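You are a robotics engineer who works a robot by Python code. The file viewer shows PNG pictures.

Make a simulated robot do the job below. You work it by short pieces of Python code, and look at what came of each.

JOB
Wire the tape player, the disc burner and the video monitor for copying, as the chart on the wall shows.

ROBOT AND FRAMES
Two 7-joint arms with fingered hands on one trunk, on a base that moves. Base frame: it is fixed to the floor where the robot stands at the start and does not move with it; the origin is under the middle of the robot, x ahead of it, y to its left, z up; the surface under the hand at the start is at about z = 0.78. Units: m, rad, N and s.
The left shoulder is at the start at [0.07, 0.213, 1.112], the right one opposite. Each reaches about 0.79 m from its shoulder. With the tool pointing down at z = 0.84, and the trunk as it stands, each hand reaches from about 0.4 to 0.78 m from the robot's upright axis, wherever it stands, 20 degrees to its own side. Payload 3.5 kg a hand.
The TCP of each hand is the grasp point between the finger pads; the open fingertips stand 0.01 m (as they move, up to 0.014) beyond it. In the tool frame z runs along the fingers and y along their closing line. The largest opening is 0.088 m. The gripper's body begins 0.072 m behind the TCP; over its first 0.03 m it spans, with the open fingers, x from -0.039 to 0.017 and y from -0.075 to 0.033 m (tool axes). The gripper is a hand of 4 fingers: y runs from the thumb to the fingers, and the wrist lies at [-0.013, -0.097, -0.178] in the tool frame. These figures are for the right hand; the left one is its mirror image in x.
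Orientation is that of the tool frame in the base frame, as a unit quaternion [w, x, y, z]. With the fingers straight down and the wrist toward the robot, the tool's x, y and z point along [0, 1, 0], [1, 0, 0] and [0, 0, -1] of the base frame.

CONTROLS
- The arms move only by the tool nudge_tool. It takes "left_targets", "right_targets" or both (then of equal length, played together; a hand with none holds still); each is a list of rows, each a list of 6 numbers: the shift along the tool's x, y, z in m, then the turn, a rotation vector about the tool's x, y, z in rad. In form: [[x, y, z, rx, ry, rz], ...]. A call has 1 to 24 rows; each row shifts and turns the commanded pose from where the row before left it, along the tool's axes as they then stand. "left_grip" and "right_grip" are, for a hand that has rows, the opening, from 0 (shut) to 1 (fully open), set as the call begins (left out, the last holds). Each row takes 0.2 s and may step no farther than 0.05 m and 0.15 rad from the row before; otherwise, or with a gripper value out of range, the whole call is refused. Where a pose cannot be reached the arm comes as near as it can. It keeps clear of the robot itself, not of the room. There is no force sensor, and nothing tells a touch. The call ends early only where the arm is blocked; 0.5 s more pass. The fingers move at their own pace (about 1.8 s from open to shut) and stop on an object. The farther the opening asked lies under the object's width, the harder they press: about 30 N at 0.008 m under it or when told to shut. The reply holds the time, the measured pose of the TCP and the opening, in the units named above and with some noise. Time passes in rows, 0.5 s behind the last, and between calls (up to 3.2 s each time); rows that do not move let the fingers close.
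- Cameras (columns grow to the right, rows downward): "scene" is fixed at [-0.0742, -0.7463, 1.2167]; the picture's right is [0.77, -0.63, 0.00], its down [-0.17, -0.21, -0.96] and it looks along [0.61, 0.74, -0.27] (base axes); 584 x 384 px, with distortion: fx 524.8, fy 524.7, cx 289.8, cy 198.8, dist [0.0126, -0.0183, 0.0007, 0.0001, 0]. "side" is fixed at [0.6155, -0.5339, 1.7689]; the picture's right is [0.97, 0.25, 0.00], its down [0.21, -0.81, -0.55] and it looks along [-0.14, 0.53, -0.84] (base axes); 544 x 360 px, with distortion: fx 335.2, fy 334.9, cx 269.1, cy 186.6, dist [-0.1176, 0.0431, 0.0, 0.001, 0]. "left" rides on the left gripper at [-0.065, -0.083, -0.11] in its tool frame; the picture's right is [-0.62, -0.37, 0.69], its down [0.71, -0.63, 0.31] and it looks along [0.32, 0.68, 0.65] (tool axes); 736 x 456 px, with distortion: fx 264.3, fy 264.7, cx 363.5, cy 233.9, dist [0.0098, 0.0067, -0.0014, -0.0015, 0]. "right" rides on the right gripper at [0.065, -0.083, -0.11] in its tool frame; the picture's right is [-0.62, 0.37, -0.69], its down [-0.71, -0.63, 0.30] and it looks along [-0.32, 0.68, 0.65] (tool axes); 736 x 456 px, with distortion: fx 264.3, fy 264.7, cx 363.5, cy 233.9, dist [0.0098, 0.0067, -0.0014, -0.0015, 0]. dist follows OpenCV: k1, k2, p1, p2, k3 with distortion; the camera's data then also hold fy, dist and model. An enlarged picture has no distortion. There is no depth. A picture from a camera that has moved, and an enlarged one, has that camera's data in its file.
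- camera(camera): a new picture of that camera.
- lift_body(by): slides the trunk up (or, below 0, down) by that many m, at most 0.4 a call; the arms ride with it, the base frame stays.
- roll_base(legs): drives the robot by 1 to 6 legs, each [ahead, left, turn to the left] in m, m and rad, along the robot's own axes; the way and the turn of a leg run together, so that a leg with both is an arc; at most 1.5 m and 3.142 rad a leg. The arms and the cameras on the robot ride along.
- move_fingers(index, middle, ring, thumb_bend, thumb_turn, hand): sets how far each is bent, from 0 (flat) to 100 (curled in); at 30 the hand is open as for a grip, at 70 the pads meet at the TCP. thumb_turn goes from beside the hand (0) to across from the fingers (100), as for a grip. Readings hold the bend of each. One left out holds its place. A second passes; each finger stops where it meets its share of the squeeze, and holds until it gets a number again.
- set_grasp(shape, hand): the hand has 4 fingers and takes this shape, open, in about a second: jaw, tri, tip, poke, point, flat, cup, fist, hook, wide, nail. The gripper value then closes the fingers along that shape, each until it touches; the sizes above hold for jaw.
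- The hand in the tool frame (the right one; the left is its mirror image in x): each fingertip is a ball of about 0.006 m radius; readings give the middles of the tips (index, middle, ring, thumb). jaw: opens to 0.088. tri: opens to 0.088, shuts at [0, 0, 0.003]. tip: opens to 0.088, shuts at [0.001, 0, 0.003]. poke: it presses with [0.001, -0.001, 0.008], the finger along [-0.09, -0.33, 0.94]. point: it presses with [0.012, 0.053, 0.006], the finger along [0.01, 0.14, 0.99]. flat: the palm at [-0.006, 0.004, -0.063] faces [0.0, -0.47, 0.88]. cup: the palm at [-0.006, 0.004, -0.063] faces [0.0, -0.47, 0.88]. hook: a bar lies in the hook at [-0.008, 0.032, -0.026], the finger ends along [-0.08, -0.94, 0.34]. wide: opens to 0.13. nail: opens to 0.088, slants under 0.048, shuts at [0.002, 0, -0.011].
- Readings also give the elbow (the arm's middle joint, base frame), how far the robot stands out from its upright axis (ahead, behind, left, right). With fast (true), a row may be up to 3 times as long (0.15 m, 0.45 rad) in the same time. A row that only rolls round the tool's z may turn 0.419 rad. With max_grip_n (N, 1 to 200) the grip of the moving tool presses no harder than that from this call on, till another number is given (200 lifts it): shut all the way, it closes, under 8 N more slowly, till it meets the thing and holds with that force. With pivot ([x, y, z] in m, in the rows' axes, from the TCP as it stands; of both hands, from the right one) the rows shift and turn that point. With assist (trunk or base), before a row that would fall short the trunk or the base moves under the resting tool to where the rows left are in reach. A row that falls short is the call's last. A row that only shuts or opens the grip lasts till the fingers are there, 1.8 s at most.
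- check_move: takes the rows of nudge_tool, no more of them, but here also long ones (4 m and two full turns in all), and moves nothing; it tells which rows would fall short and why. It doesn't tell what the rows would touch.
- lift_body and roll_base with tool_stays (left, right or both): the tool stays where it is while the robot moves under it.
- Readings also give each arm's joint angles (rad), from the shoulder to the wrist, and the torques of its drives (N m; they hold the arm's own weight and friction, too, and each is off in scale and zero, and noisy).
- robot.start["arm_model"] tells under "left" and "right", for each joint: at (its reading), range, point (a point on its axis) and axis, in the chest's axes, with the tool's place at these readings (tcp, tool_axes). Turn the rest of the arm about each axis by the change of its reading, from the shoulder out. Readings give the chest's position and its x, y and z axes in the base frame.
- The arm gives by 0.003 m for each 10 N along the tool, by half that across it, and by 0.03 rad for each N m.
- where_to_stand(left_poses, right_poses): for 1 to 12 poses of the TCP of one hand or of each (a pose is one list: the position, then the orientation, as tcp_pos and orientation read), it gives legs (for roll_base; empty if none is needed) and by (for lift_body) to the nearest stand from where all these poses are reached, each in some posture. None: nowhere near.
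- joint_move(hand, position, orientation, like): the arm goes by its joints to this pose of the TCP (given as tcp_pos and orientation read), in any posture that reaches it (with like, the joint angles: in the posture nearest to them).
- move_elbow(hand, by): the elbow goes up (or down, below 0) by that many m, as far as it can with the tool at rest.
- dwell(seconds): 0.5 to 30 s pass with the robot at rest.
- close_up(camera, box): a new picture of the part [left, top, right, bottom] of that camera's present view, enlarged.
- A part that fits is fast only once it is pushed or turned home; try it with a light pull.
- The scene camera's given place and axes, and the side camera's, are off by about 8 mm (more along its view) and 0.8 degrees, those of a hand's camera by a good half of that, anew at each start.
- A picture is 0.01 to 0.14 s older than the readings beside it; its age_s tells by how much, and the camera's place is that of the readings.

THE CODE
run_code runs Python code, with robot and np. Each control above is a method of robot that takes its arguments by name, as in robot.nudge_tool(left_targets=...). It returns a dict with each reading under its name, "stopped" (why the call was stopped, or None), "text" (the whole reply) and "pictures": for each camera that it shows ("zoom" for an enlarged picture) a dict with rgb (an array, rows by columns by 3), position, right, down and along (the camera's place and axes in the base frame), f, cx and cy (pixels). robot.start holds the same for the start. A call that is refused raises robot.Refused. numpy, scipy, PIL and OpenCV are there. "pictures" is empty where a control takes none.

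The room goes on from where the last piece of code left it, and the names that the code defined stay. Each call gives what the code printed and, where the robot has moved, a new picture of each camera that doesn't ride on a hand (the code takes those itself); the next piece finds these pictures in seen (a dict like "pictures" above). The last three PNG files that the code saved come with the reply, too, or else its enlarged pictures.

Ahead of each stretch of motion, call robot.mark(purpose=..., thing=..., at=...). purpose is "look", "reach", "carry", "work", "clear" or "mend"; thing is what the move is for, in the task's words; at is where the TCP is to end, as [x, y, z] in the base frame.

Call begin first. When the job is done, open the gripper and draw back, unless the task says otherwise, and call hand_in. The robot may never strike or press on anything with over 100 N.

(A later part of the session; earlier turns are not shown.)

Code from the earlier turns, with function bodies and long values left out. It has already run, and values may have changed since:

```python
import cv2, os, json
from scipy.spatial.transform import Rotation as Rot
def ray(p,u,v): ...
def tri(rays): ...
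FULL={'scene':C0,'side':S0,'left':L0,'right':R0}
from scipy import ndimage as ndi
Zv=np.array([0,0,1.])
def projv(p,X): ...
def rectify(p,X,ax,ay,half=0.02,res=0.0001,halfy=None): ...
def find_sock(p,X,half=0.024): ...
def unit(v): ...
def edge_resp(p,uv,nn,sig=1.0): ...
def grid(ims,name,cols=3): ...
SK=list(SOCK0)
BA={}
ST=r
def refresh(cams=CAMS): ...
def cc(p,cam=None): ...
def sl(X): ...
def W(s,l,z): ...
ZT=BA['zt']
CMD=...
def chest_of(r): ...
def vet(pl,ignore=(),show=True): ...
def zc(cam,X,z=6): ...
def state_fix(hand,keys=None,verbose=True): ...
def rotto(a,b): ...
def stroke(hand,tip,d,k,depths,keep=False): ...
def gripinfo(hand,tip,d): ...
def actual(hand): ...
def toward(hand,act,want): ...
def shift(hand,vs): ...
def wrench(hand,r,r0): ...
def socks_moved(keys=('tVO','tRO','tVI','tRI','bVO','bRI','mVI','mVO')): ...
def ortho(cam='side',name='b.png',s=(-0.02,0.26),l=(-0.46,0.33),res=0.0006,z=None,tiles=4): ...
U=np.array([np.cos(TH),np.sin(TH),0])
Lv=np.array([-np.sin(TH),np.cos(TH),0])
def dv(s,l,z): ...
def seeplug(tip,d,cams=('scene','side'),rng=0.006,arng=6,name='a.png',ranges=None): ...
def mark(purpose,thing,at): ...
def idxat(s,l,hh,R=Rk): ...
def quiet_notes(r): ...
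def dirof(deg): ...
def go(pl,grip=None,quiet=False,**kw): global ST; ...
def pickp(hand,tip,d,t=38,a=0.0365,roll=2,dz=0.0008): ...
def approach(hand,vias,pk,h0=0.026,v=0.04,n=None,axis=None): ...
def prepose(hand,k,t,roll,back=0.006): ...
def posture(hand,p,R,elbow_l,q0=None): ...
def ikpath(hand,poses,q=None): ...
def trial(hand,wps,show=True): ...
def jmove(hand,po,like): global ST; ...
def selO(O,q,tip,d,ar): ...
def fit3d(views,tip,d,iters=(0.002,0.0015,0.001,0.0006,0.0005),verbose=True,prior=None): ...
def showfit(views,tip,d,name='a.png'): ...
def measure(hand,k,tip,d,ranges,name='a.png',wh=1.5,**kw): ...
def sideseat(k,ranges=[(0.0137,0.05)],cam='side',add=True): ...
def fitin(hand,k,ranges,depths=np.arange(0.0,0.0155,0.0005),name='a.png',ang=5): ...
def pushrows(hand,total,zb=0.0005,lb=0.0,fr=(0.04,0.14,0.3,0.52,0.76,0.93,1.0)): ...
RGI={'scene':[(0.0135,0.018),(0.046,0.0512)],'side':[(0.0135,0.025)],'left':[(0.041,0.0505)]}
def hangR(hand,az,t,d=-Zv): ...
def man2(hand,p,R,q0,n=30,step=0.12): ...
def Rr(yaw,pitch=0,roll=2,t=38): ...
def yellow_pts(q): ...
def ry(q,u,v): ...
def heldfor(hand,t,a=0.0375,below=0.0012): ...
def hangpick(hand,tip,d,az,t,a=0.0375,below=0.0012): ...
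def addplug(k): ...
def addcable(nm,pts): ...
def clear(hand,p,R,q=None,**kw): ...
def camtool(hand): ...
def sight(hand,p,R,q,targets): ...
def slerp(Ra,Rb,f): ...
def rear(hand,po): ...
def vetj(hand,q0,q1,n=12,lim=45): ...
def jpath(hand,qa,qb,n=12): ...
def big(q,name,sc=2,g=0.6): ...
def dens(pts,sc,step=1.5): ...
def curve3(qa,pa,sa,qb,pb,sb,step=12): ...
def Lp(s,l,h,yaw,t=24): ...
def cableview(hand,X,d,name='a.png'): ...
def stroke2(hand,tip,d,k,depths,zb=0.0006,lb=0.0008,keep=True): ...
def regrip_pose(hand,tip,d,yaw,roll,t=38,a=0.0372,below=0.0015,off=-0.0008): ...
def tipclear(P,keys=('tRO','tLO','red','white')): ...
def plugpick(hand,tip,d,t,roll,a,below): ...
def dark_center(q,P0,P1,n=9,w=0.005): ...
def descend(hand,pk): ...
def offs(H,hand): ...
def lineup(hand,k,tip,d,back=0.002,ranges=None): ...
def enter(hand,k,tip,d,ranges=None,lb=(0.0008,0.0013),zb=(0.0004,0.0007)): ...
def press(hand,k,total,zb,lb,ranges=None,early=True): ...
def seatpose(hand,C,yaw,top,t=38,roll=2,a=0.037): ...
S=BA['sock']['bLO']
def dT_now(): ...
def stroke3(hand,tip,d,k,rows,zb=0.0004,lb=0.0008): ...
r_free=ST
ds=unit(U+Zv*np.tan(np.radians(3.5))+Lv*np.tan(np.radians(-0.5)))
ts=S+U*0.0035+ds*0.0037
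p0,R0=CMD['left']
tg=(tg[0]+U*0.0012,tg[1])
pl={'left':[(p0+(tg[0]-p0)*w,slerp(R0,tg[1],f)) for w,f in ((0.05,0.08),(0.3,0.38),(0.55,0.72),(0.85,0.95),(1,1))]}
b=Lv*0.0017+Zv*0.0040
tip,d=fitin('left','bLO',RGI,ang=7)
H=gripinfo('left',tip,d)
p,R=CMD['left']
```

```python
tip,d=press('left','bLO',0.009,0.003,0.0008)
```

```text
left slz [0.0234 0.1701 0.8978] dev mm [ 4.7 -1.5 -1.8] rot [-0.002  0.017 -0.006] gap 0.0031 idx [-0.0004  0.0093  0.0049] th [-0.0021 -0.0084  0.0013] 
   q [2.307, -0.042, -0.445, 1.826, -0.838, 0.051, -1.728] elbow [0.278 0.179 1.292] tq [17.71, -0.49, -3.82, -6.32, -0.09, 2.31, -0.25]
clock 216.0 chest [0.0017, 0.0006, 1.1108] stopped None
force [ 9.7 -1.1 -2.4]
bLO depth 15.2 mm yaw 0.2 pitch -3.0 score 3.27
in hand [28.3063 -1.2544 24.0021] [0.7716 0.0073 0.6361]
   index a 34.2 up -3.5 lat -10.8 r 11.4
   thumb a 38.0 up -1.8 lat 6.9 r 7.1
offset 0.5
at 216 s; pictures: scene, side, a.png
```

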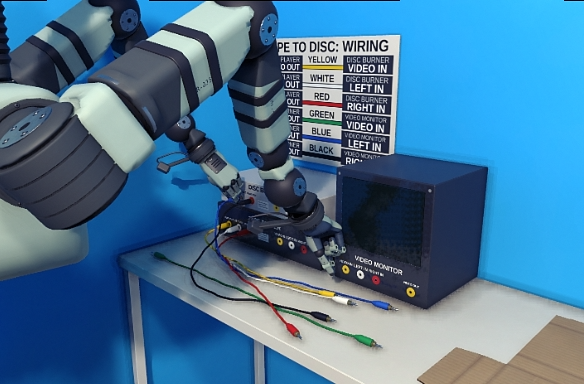

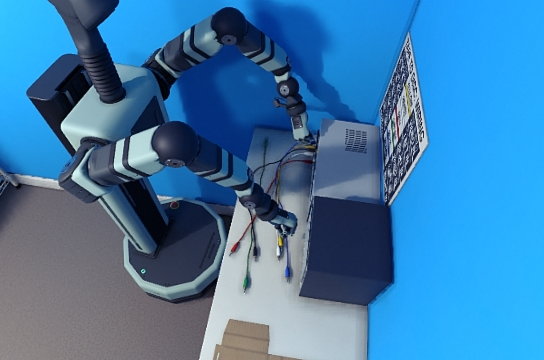

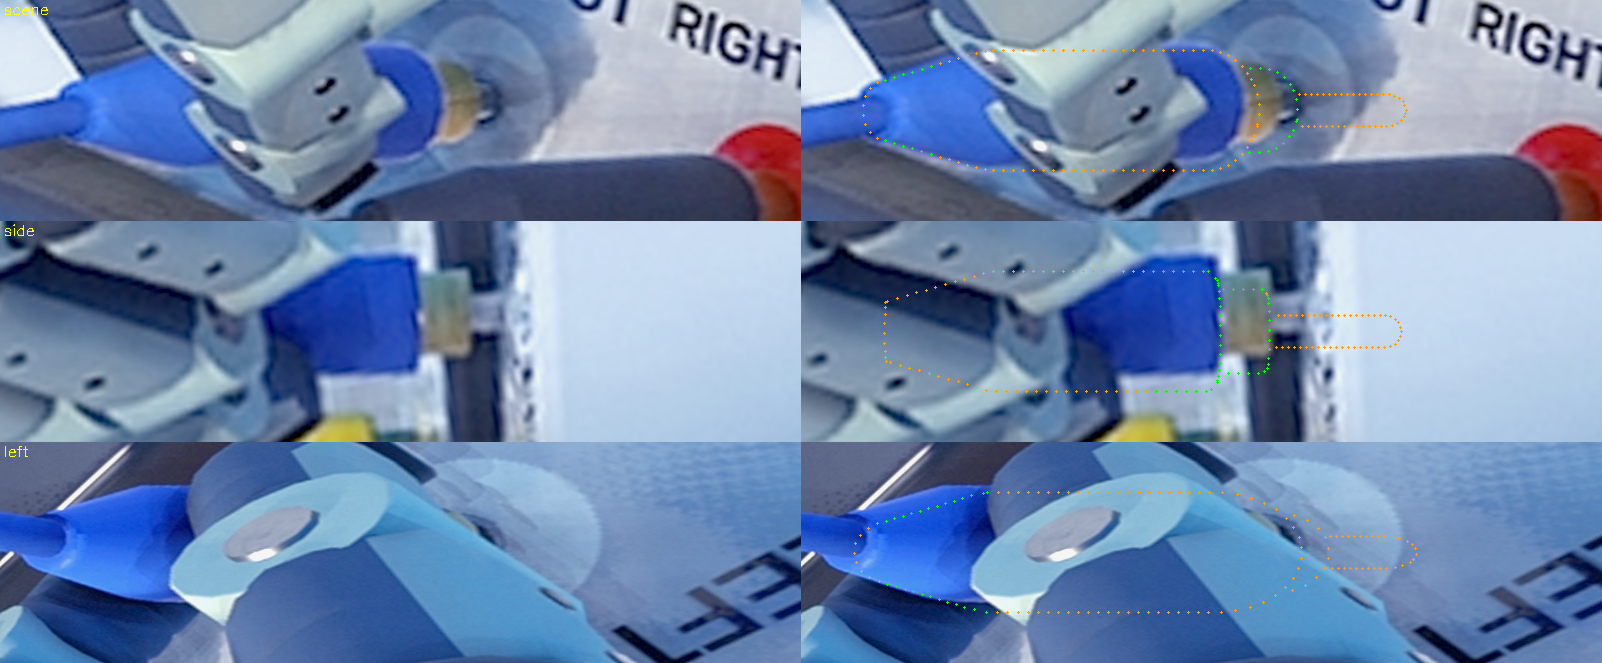

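```python
socks_moved(('tVI','tRI','bVO','bVI','bLI','bRI','mVI'))
q=zc('side',W(-0.02,0.11,0.91),2.5); big(q,'a.png',2,0.8)
q=zc('scene',W(0,0.11,0.89),3); big(q,'b.png',2,0.8)
```

```text
sockets seen off (l,z) mm {'tVI': [-0.1, 0.0], 'tRI': [-0.1, 0.0], 'mVI': [0.1, 0.0]}
at 216 s; pictures: a.png, b.png
```

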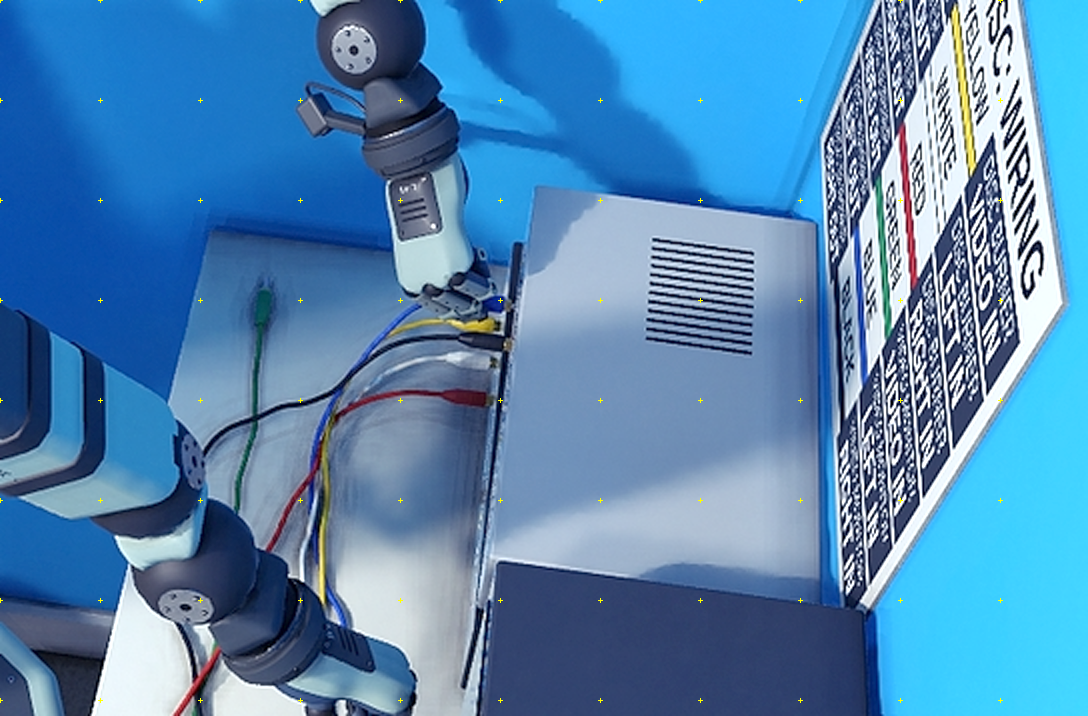

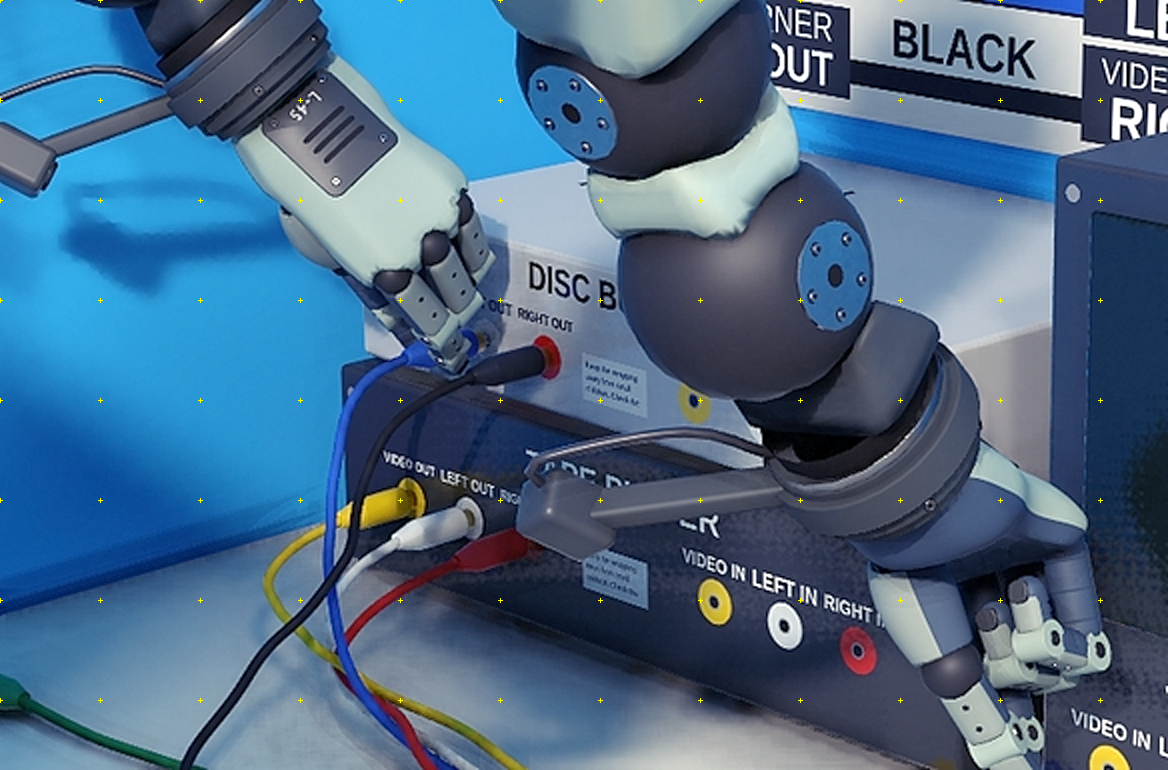

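```python
o=ortho('side','a.png',s=(-0.26,0.04),l=(-0.2,0.33),res=0.0004,z=0.935)
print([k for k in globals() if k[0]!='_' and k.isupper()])
q=zc('side',W(-0.2,0.25,0.92),6); big(q,'b.png',2,0.8); qS=q
q=zc('scene',W(-0.2,-0.33,0.8),4); big(q,'c.png',2,0.8); qC=q
```

```text
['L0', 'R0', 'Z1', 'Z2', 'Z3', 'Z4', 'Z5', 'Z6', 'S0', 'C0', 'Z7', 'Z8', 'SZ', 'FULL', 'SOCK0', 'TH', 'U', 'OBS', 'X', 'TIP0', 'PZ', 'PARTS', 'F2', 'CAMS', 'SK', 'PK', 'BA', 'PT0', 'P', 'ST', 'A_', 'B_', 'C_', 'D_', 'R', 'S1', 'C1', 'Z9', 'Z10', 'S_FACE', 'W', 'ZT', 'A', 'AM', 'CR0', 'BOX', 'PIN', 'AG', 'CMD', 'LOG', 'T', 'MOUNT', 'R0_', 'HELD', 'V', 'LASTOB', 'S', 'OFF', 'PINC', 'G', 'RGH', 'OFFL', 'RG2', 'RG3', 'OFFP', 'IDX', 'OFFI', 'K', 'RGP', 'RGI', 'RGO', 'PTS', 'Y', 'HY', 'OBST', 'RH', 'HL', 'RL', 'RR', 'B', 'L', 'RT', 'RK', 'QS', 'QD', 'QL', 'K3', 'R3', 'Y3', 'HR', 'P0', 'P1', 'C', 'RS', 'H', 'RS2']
at 216 s; pictures: a.png, b.png, c.png
```

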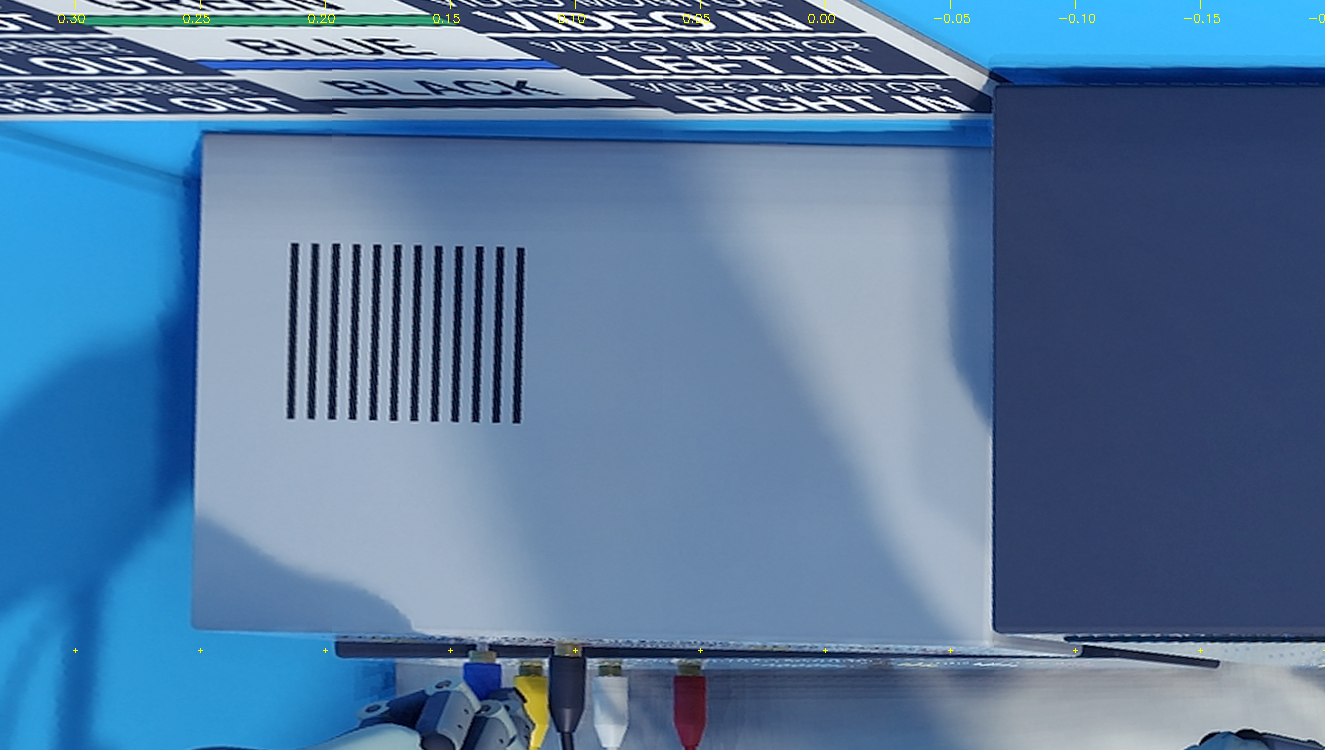

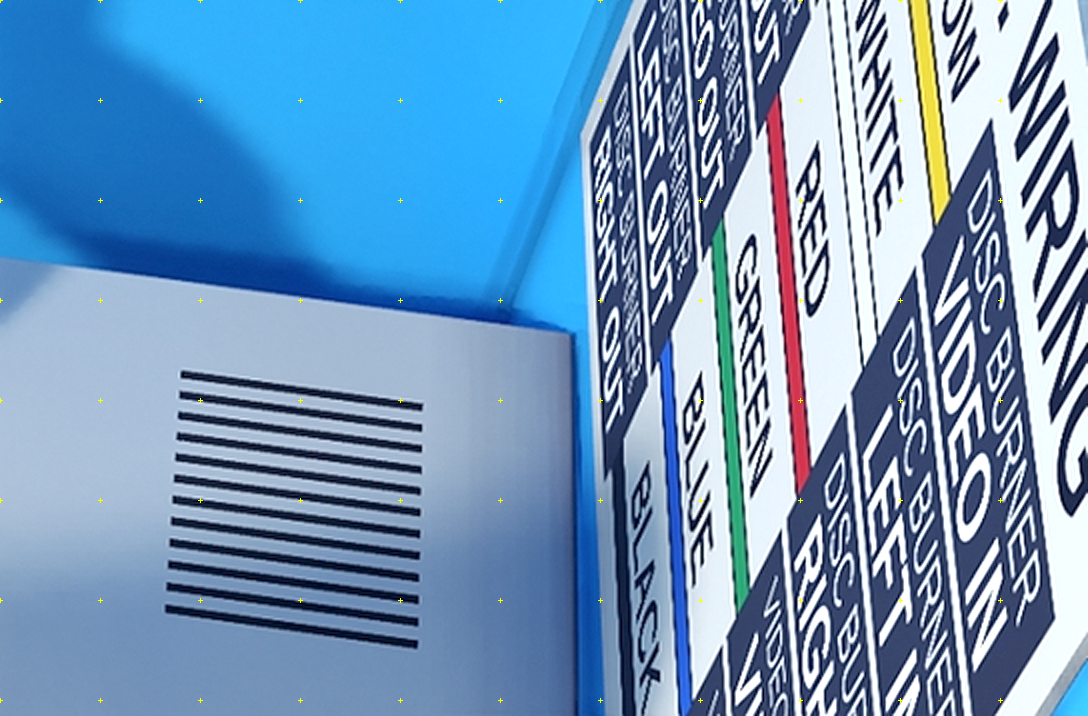

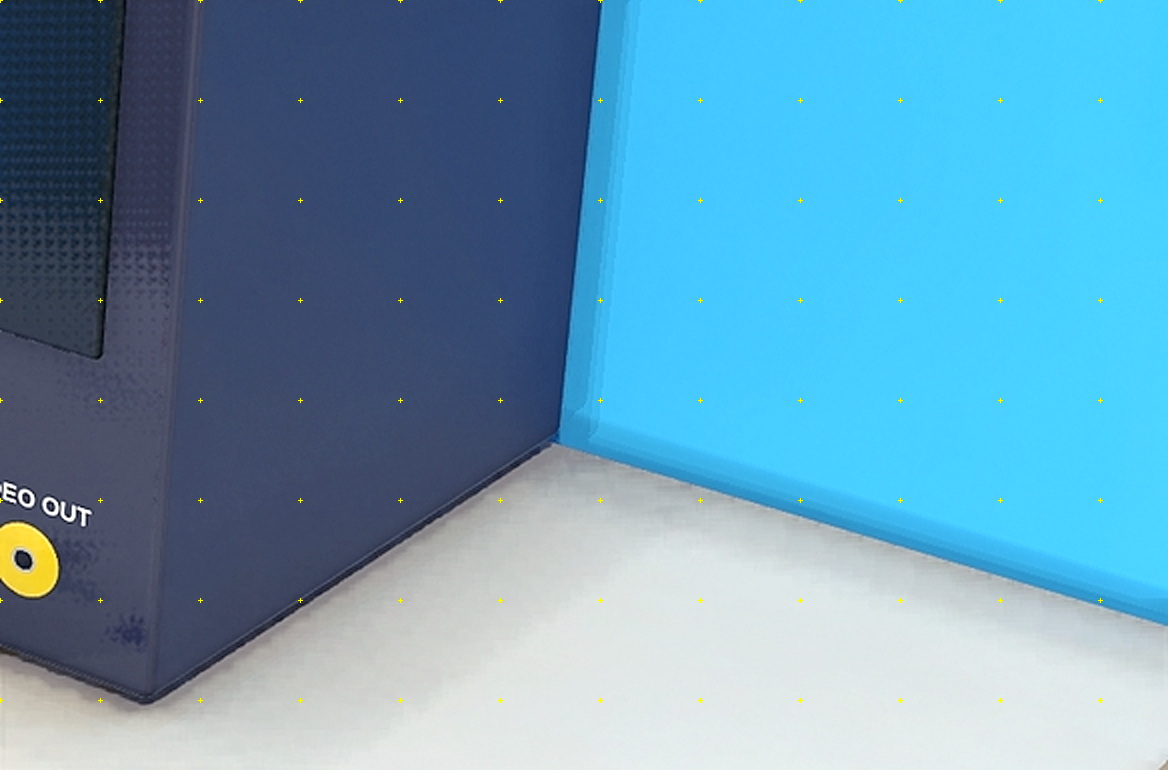

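```python
def onz(q,u,v,z):
    o,dd=ray(q,u,v); return sl(o+dd*(z-o[2])/dd[2])
for uv in ((560,441),(860,532),(1160,622)): print('wall foot',onz(qC,uv[0]/2,uv[1]/2,ZT))
print('monitor rear foot',onz(qC,555/2,441/2,ZT),'front foot',onz(qC,150/2,703/2,ZT))
print('burner rear-left',onz(qS,574/2,334/2,0.935))
def edge_s(z,l0,l1,s0,s1,cam='side',n=12):
    out=[]
    for l in np.linspace(l0,l1,n):
        q=zc(cam,W((s0+s1)/2,l,z),6); ss=np.arange(s0,s1,0.0001); P=np.array([[W(s,l+dl,z) for s in ss] for dl in np.linspace(-0.004,0.004,17)])
        uv=(projv(q,P)-0.5).astype(np.float32); pr=cv2.remap(q['rgb'].astype(np.float32),uv[...,0],uv[...,1],cv2.INTER_LINEAR).mean(0)
        g=np.linalg.norm(ndi.gaussian_filter1d(pr,3,axis=0,order=1),axis=1); out.append((l,ss[g.argmax()]))
    return np.array(out)
e=edge_s(0.935,-0.05,0.24,-0.211,-0.197); print((e*1000).round(1).T); print('slope deg',np.degrees(np.polyfit(e[:,0],e[:,1],1)[0]))
```

```text
wall foot [-0.2056 -0.3229  0.7808]
wall foot [-0.2048 -0.3991  0.7808]
wall foot [-0.2045 -0.468   0.7808]
monitor rear foot [-0.2047 -0.322   0.7808] front foot [-0.0083 -0.3215  0.7808]
burner rear-left [-0.2076  0.249   0.935 ]
[[ -50.   -23.6    2.7   29.1   55.5   81.8  108.2  134.5  160.9  187.3  213.6  240. ]
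 [-202.1 -207.7 -207.9 -208.2 -202.7 -204.8 -205.2 -205.9 -206.3 -206.8 -205.7 -207.8]]
slope deg -0.2849591156154336
at 216 s; pictures: 3590_zoom.png, 3591_zoom.png, 3592_zoom.png
```

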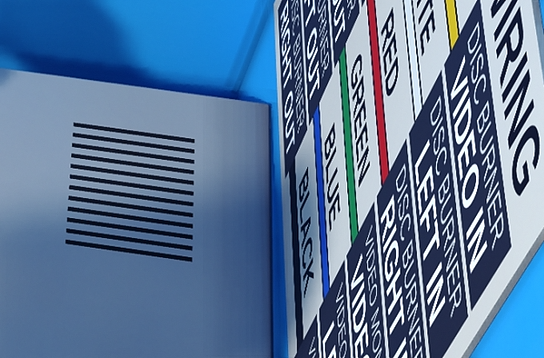

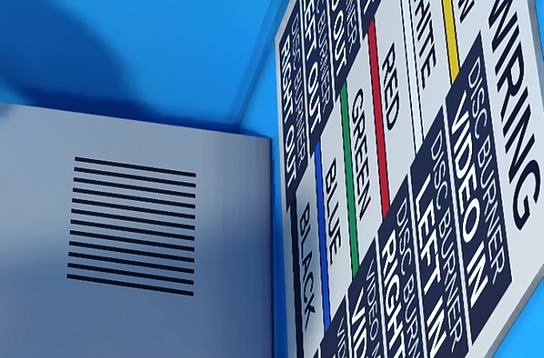

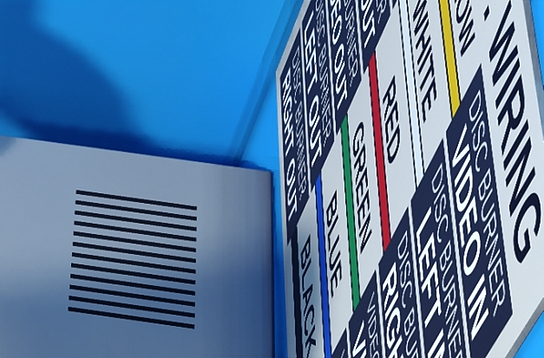

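```python
SOCKB0={k:BA['sock'][k].copy() for k in BA['sock']}
qa=zc('scene',W(-0.21,-0.0,1.2),4); qb=zc('side',W(-0.21,-0.0,1.2),3)
print(qa is None,qb is None)
big(qa,'a.png',2,0.9); big(qb,'b.png',2,0.9)
fx,ob,n=state_fix('left',keys=[k for k in SK if k[0]!='b'])
obs=[]; ims=[]
for cam in ('scene','left','right'):
    for k in [k for k in SK if k[0]=='b']:
        X=BA['sock'][k]+U*np.interp(sl(BA['sock'][k])[1],[-0.07,0.25],[0.002,0.008]); f=cc(FULL[cam],cam); dist=(X-f['position'])@f['along']
        if dist<0.04: continue
        q=zc(cam,X,min(6,max(1.5,dist*24)))
        if q is None: continue
        if cam=='left': q=fx(q)
        dd=find_sock(q,X,0.016); print(cam,k,dd['ok'],round(dd['inl'],2),round(dd['r']*1000,1),((sl(dd['X'])-sl(X))*1000).round(1)); ims.append((dd['vis'],cam+k))
        obs.append((q,k,dd))
grid(ims,'c.png',6)
```

```text
False False
state fix left ['tLI', 'mVI'] [-0.2 -0.   0.1 -1.  -0.  -0.4] res [ 0.2 -0.  -0.3 -0. ]
scene bVO False 0.4 9.3 [0.  2.2 3.4]
scene bLO False 0.43 9.0 [0.  5.7 0.9]
scene bRO False 0.51 9.6 [ 0.   5.8 -1. ]
scene bVI False 0.56 8.4 [-0.   4.  -0.8]
scene bLI False 0.4 8.6 [0.  7.8 4.7]
scene bRI False 0.42 9.3 [ 0.  -6.1 -1.1]
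left bVO True 1.0 8.6 [ 0.   1.5 -0.7]
left bLO False 0.47 7.8 [ 0.   2.6 -0.3]
left bRO False 0.36 8.5 [ 0.   3.8 -0.4]
left bVI False 0.28 9.2 [-0.   3.1  6.7]
left bLI False 0.54 8.3 [-0.  -0.8 -1.6]
left bRI True 1.0 8.8 [ 0.  -1.  -1.1]
at 216 s; pictures: a.png, b.png, c.png
```

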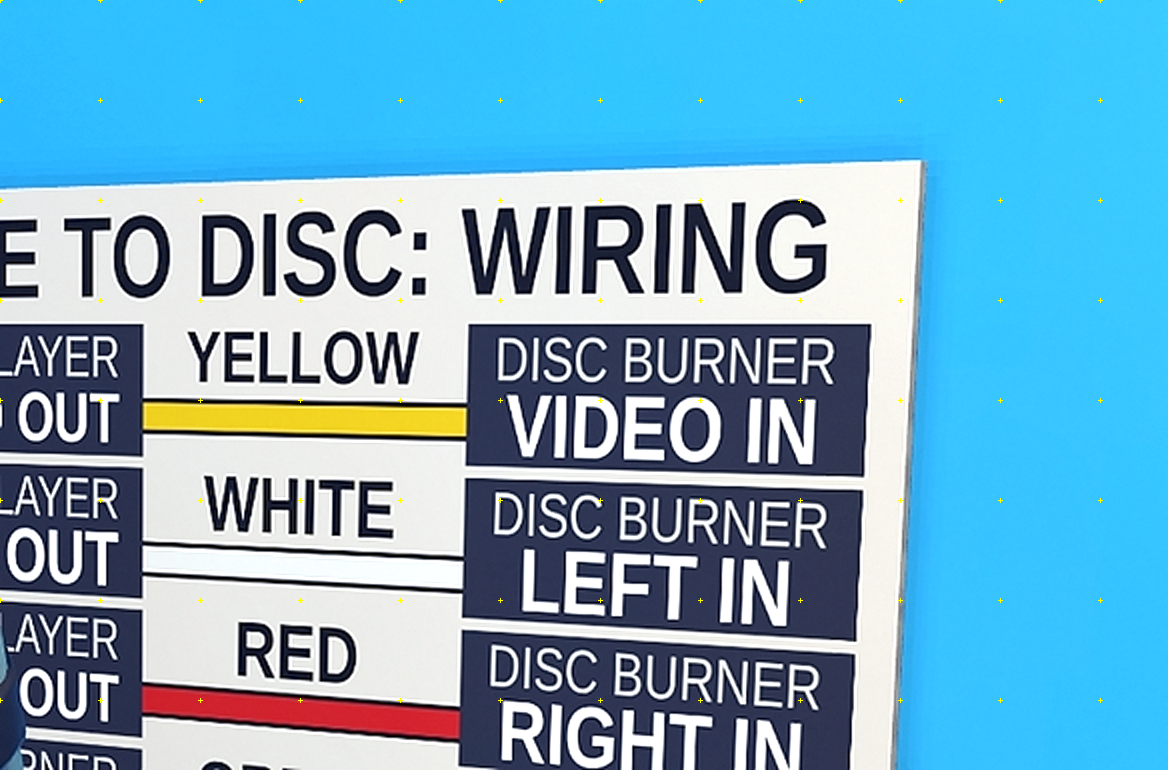

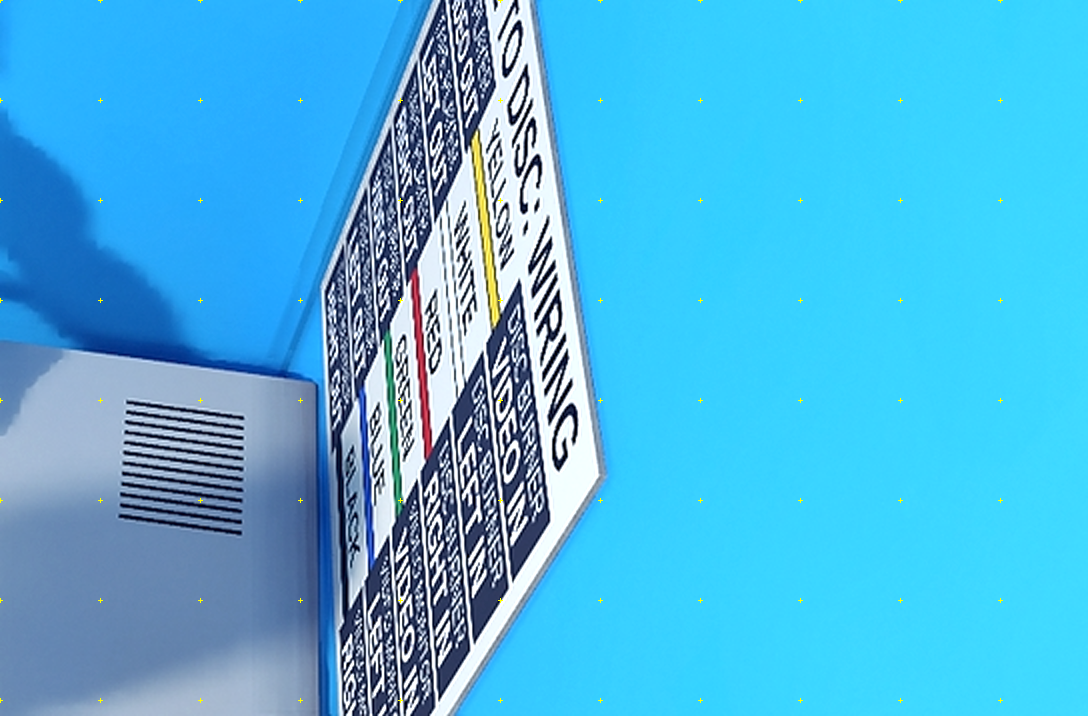

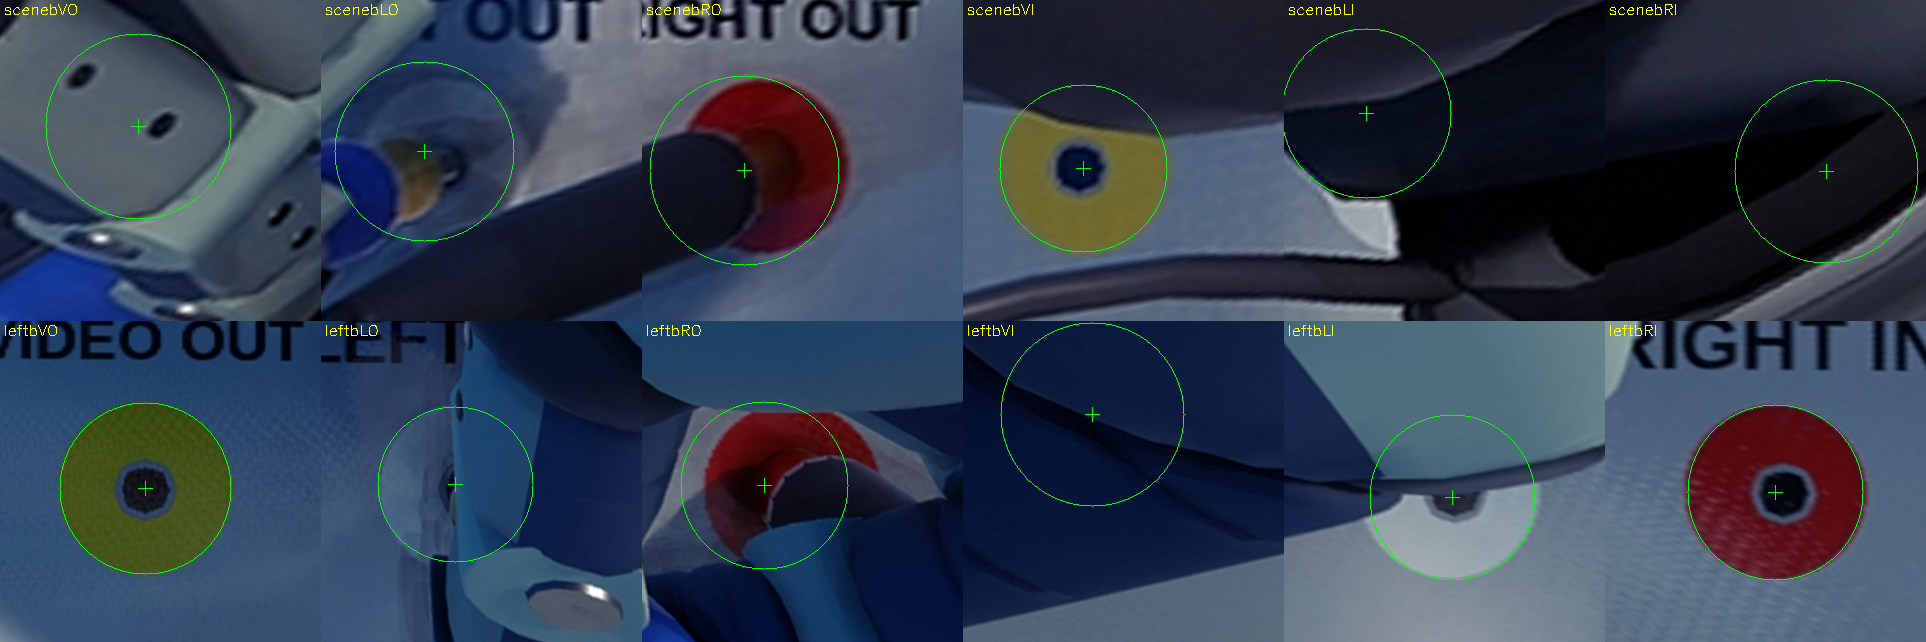

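```python
Xc,er=tri([ray(qa,920/2,160/2),ray(qb,598/2,476/2)]); print('chart corner',sl(Xc),er)
from scipy.optimize import minimize
BP=np.array([0.,0.,0.])  # burner pose: ds, dl (m) of its face middle, turn (rad)
BC=W(0,0.09,0)
def bpose(v):
    Rz=Rot.from_rotvec(Zv*v[2]).as_matrix()
    return (lambda X:(X-BC)@Rz.T+BC+dv(v[0],v[1],0)),Rz
def fitburner(v0,cams=('scene','left','right'),span=(0.003,0.003,0.012),name='c.png',setit=True):
    global BP
    V=[]; th=np.linspace(0,2*np.pi,60,endpoint=False); T0,_=bpose(v0)
    for cam in cams:
        fx=state_fix(cam,keys=[k for k in SK if k[0]!='b'],verbose=True)[0] if cam in('left','right') else (lambda q:q)
        for k in [k for k in SK if k[0]=='b']:
            X=T0(SOCKB0[k]); f=cc(FULL[cam],cam); dist=(X-f['position'])@f['along']
            if dist<0.04 or (cam!='scene' and np.linalg.norm(X-f['position'])>0.4): continue
            q=zc(cam,X,min(6,max(1.5,dist*24)))
            if q is None: continue
            q=fx(q); ring=np.cos(th)[:,None]*Lv+np.sin(th)[:,None]*Zv; P=SOCKB0[k]+ring*0.0086
            uv=projv(q,T0(P)); tg=np.roll(uv,-1,0)-np.roll(uv,1,0); nn=np.c_[tg[:,1],-tg[:,0]]; nn/=np.linalg.norm(nn,axis=1,keepdims=True)
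            V.append((q,k,P,nn,np.linalg.norm(tg,axis=1).mean()/2/(0.0086*2*np.pi/60)))
    def score(vs,sig):
        tot=0
        Ps=[bpose(v)[0] for v in vs]
        for q,k,P,nn,mm in V:
            uv=projv(q,np.array([T(P) for T in Ps])); tot=tot+np.sqrt(edge_resp(q,uv,nn[None],max(1.0,round(sig*mm*2)/2))).mean(1)
        return tot
    best=np.array(v0,float)
    for f,sig in ((1,0.0005),(0.3,0.0003),(0.1,0.0002)):
        g=np.linspace(-1,1,11); G=np.stack(np.meshgrid(g,g,g),-1).reshape(-1,3)*np.array(span)*f+best; sc=score(G,sig); best=G[sc.argmax()]
    print('burner ds %.2f dl %.2f mm turn %.2f deg'%(best[0]*1000,best[1]*1000,np.degrees(best[2])))
    T,Rz=bpose(best); ims=[]
    for q,k,P,nn,mm in V:
        im=rectify(q,T(SOCKB0[k]),-Rz@Lv,-Zv,0.013,0.0001).copy(); im=np.clip(im*min(2.5,220/np.percentile(im,98)),0,255).astype(np.uint8); c=im.shape[0]//2
        cv2.circle(im,(c,c),86,(0,255,0),1); cv2.drawMarker(im,(c,c),(0,255,0),0,15,1); ims.append((im,q['cam']+k))
    grid(ims,name,6)
    if setit:
        BP=best
        for k in SK:
            if k[0]=='b': BA['sock'][k]=T(SOCKB0[k])
    return best
v=fitburner([-0.004,0.002,-0.018],setit=False)
```

```text
chart corner [-0.2064 -0.1088  1.2573] [np.float64(7.956808975777543e-05), np.float64(7.956808975781097e-05)]
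state fix left ['tLI', 'mVI'] [-0.2 -0.   0.1 -1.  -0.  -0.4] res [ 0.2 -0.  -0.3 -0. ]
state fix right ['tRI', 'mVI', 'mVO'] [-0.6 -0.4 -0.2  1.5  0.7 -1. ] res [ 0.2 -0.2 -0.   0.4 -0.2 -0. ]
burner ds -3.46 dl 2.06 mm turn -1.13 deg
at 216 s; pictures: c.png
```

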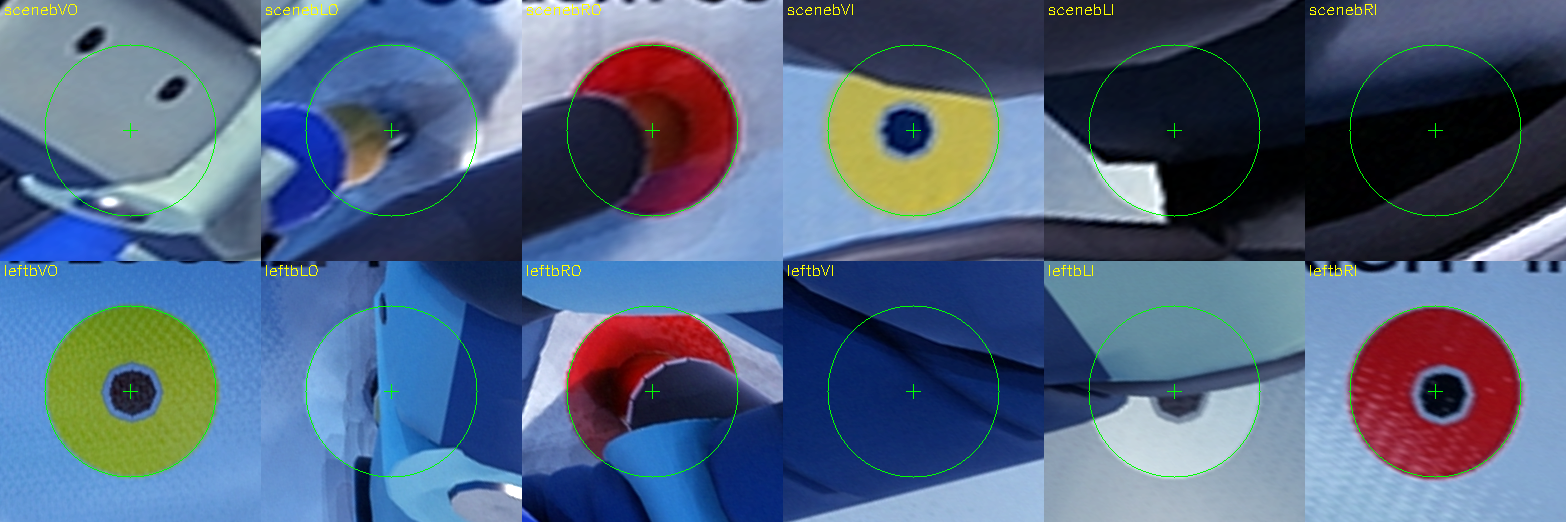

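```python
BP=v; T,Rz=bpose(BP)
for k in SK:
    if k[0]=='b': BA['sock'][k]=T(SOCKB0[k])
addplug('bRO')
tip,d=fitin('left','bLO',RGI,ang=7); H=gripinfo('left',tip,d); print('offset %.1f'%offs(H,'left'))
tip2,d2=measure('left','bLO',tip,d,{'scene':[(0.0135,0.024),(0.046,0.0512)],'side':[(0.0135,0.028)],'left':[(0.041,0.0505)]},'b.png',iters=(0.001,0.0006,0.0005))
```

```text
bLO depth 10.4 mm yaw 1.2 pitch -1.8 score 4.37
in hand [27.3177  0.1545 25.4886] [ 0.7833 -0.0183  0.6214]
   index a 34.7 up -1.1 lat -8.5 r 8.6
   thumb a 37.9 up 0.7 lat 9.2 r 9.3
offset 3.0
state fix left ['bVO', 'bRI', 'tLI', 'mVI'] [-0.5  0.1  0.2 -1.1 -0.3  0.1] res [ 0.2 -0.1 -0.7 -0.1  0.3  0.1  0.1  0. ]
fit [('scene', 134, 140, 0.13), ('side', 137, 141, 0.15), ('left', 59, 59, 0.11)] sd [0.02 0.08 0.07 0.07 0.05]
tip vs bLO (s,l,z) mm [-10.16   0.88  -0.21] yaw/pitch deg [ 2.1 -1.8]
at 216 s; pictures: a.png, b.png
```

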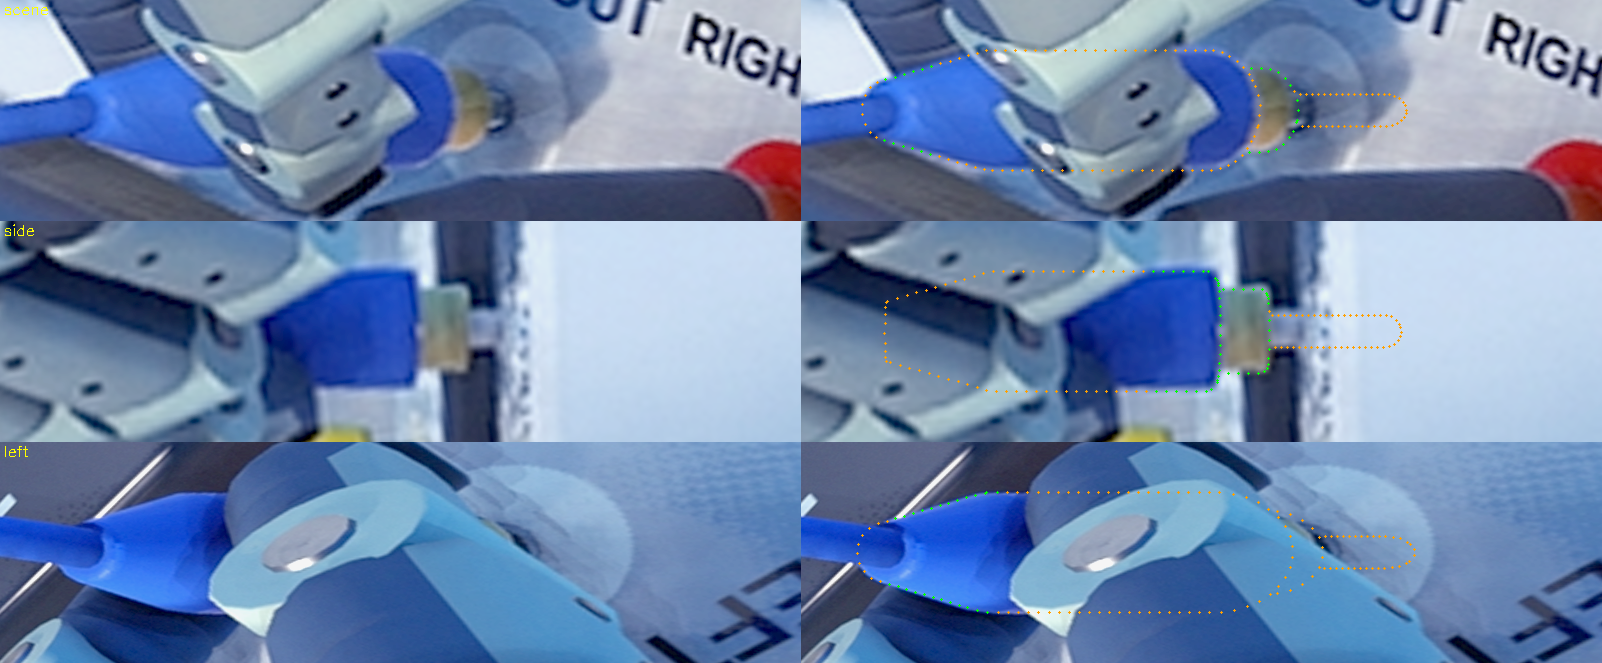

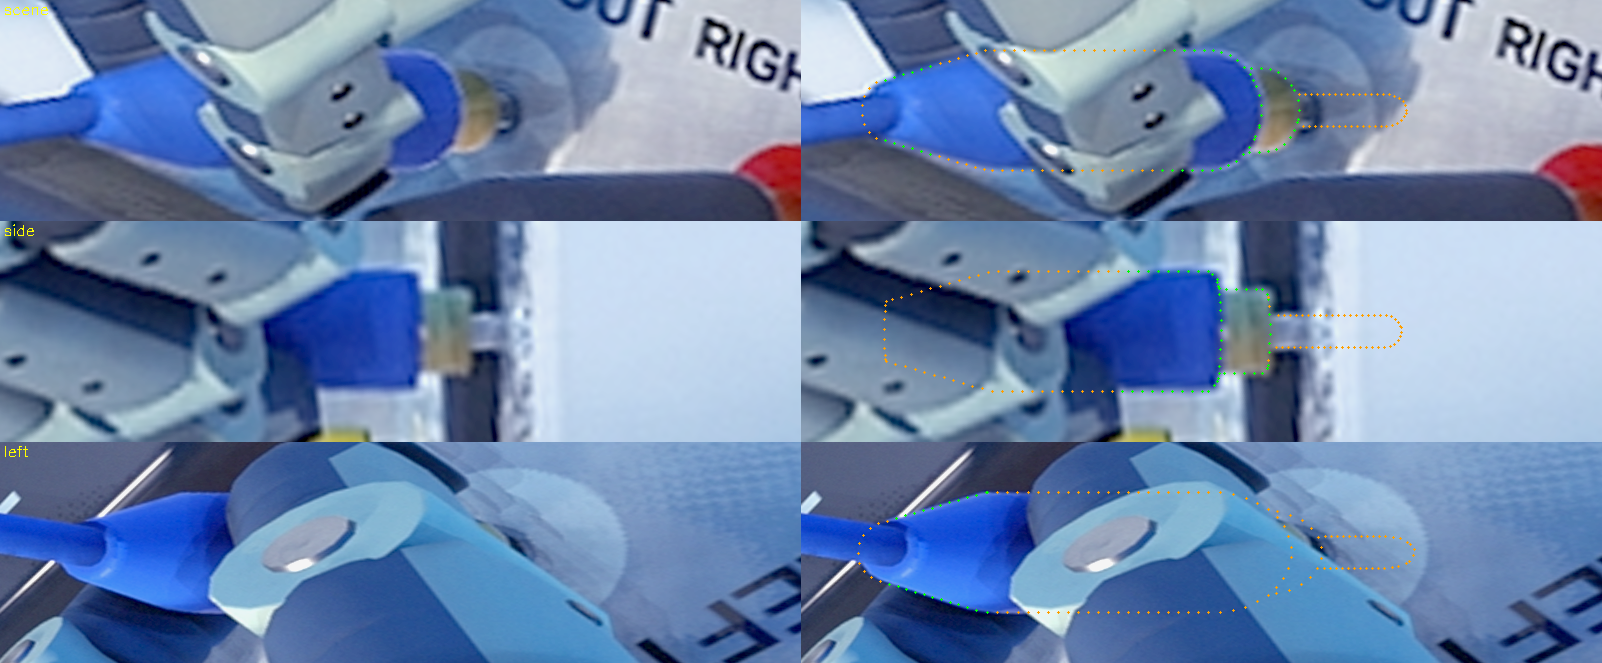

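```python
def pressb(hand,k,total,zb,lb,ranges=None,early=True,cams=('scene','left','right')):
    fr=(0.12,0.42,0.78,1.0) if total>0.006 else (0.15,0.65,1.0)
    fb=[min(1,f*4) if early else f for f in fr]
    go(shift(hand,[U*total*f+(Zv*zb+Lv*lb)*g for f,g in zip(fr,fb)])); print('force',wrench(hand,ST,r_free))
    refresh(); fitburner(BP,cams=cams,span=(0.004,0.003,0.015))
    tip,d=fitin(hand,k,ranges or RGI,ang=6); H=gripinfo(hand,tip,d); print('offset %.1f'%offs(H,hand)); return tip,d
tip,d=pressb('left','bLO',0.005,-0.0008,0.002)
```

```text
left slz [0.0183 0.1722 0.8984] dev mm [ 4.5 -1.3 -0.4] rot [-0.002  0.015 -0.006] gap 0.0033 idx [-0.0009  0.0101  0.0037] th [-0.0015 -0.0072  0.0026] 
   q [2.295, -0.033, -0.445, 1.798, -0.836, 0.042, -1.719] elbow [0.276 0.177 1.286] tq [17.72, -0.43, -4.18, -6.12, 0.38, 2.2, -0.22]
clock 217.4 chest [0.0014, 0.0003, 1.1108] stopped None
force [ 9.6 -2.5 -1.6]
state fix left ['tLI', 'mVI'] [ 0.2  0.3  0.2 -1.3 -0.4  0.4] res [ 0.3  0.1 -0.5  0. ]
state fix right ['tRI', 'mVI', 'mVO'] [-0.7 -0.4 -0.2  1.4  0.7 -1.1] res [ 0.1 -0.2  0.   0.3 -0.3 -0. ]
burner ds -4.34 dl 1.46 mm turn -0.84 deg
bLO depth 13.5 mm yaw 0.0 pitch -1.2 score 4.64
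in hand [27.2889  1.3696 24.4733] [0.7924 0.     0.61  ]
   index a 35.0 up -0.7 lat -8.7 r 8.8
   thumb a 36.2 up -0.2 lat 8.6 r 8.6
offset 2.7
at 217 s; pictures: scene, side, c.png, a.png
```

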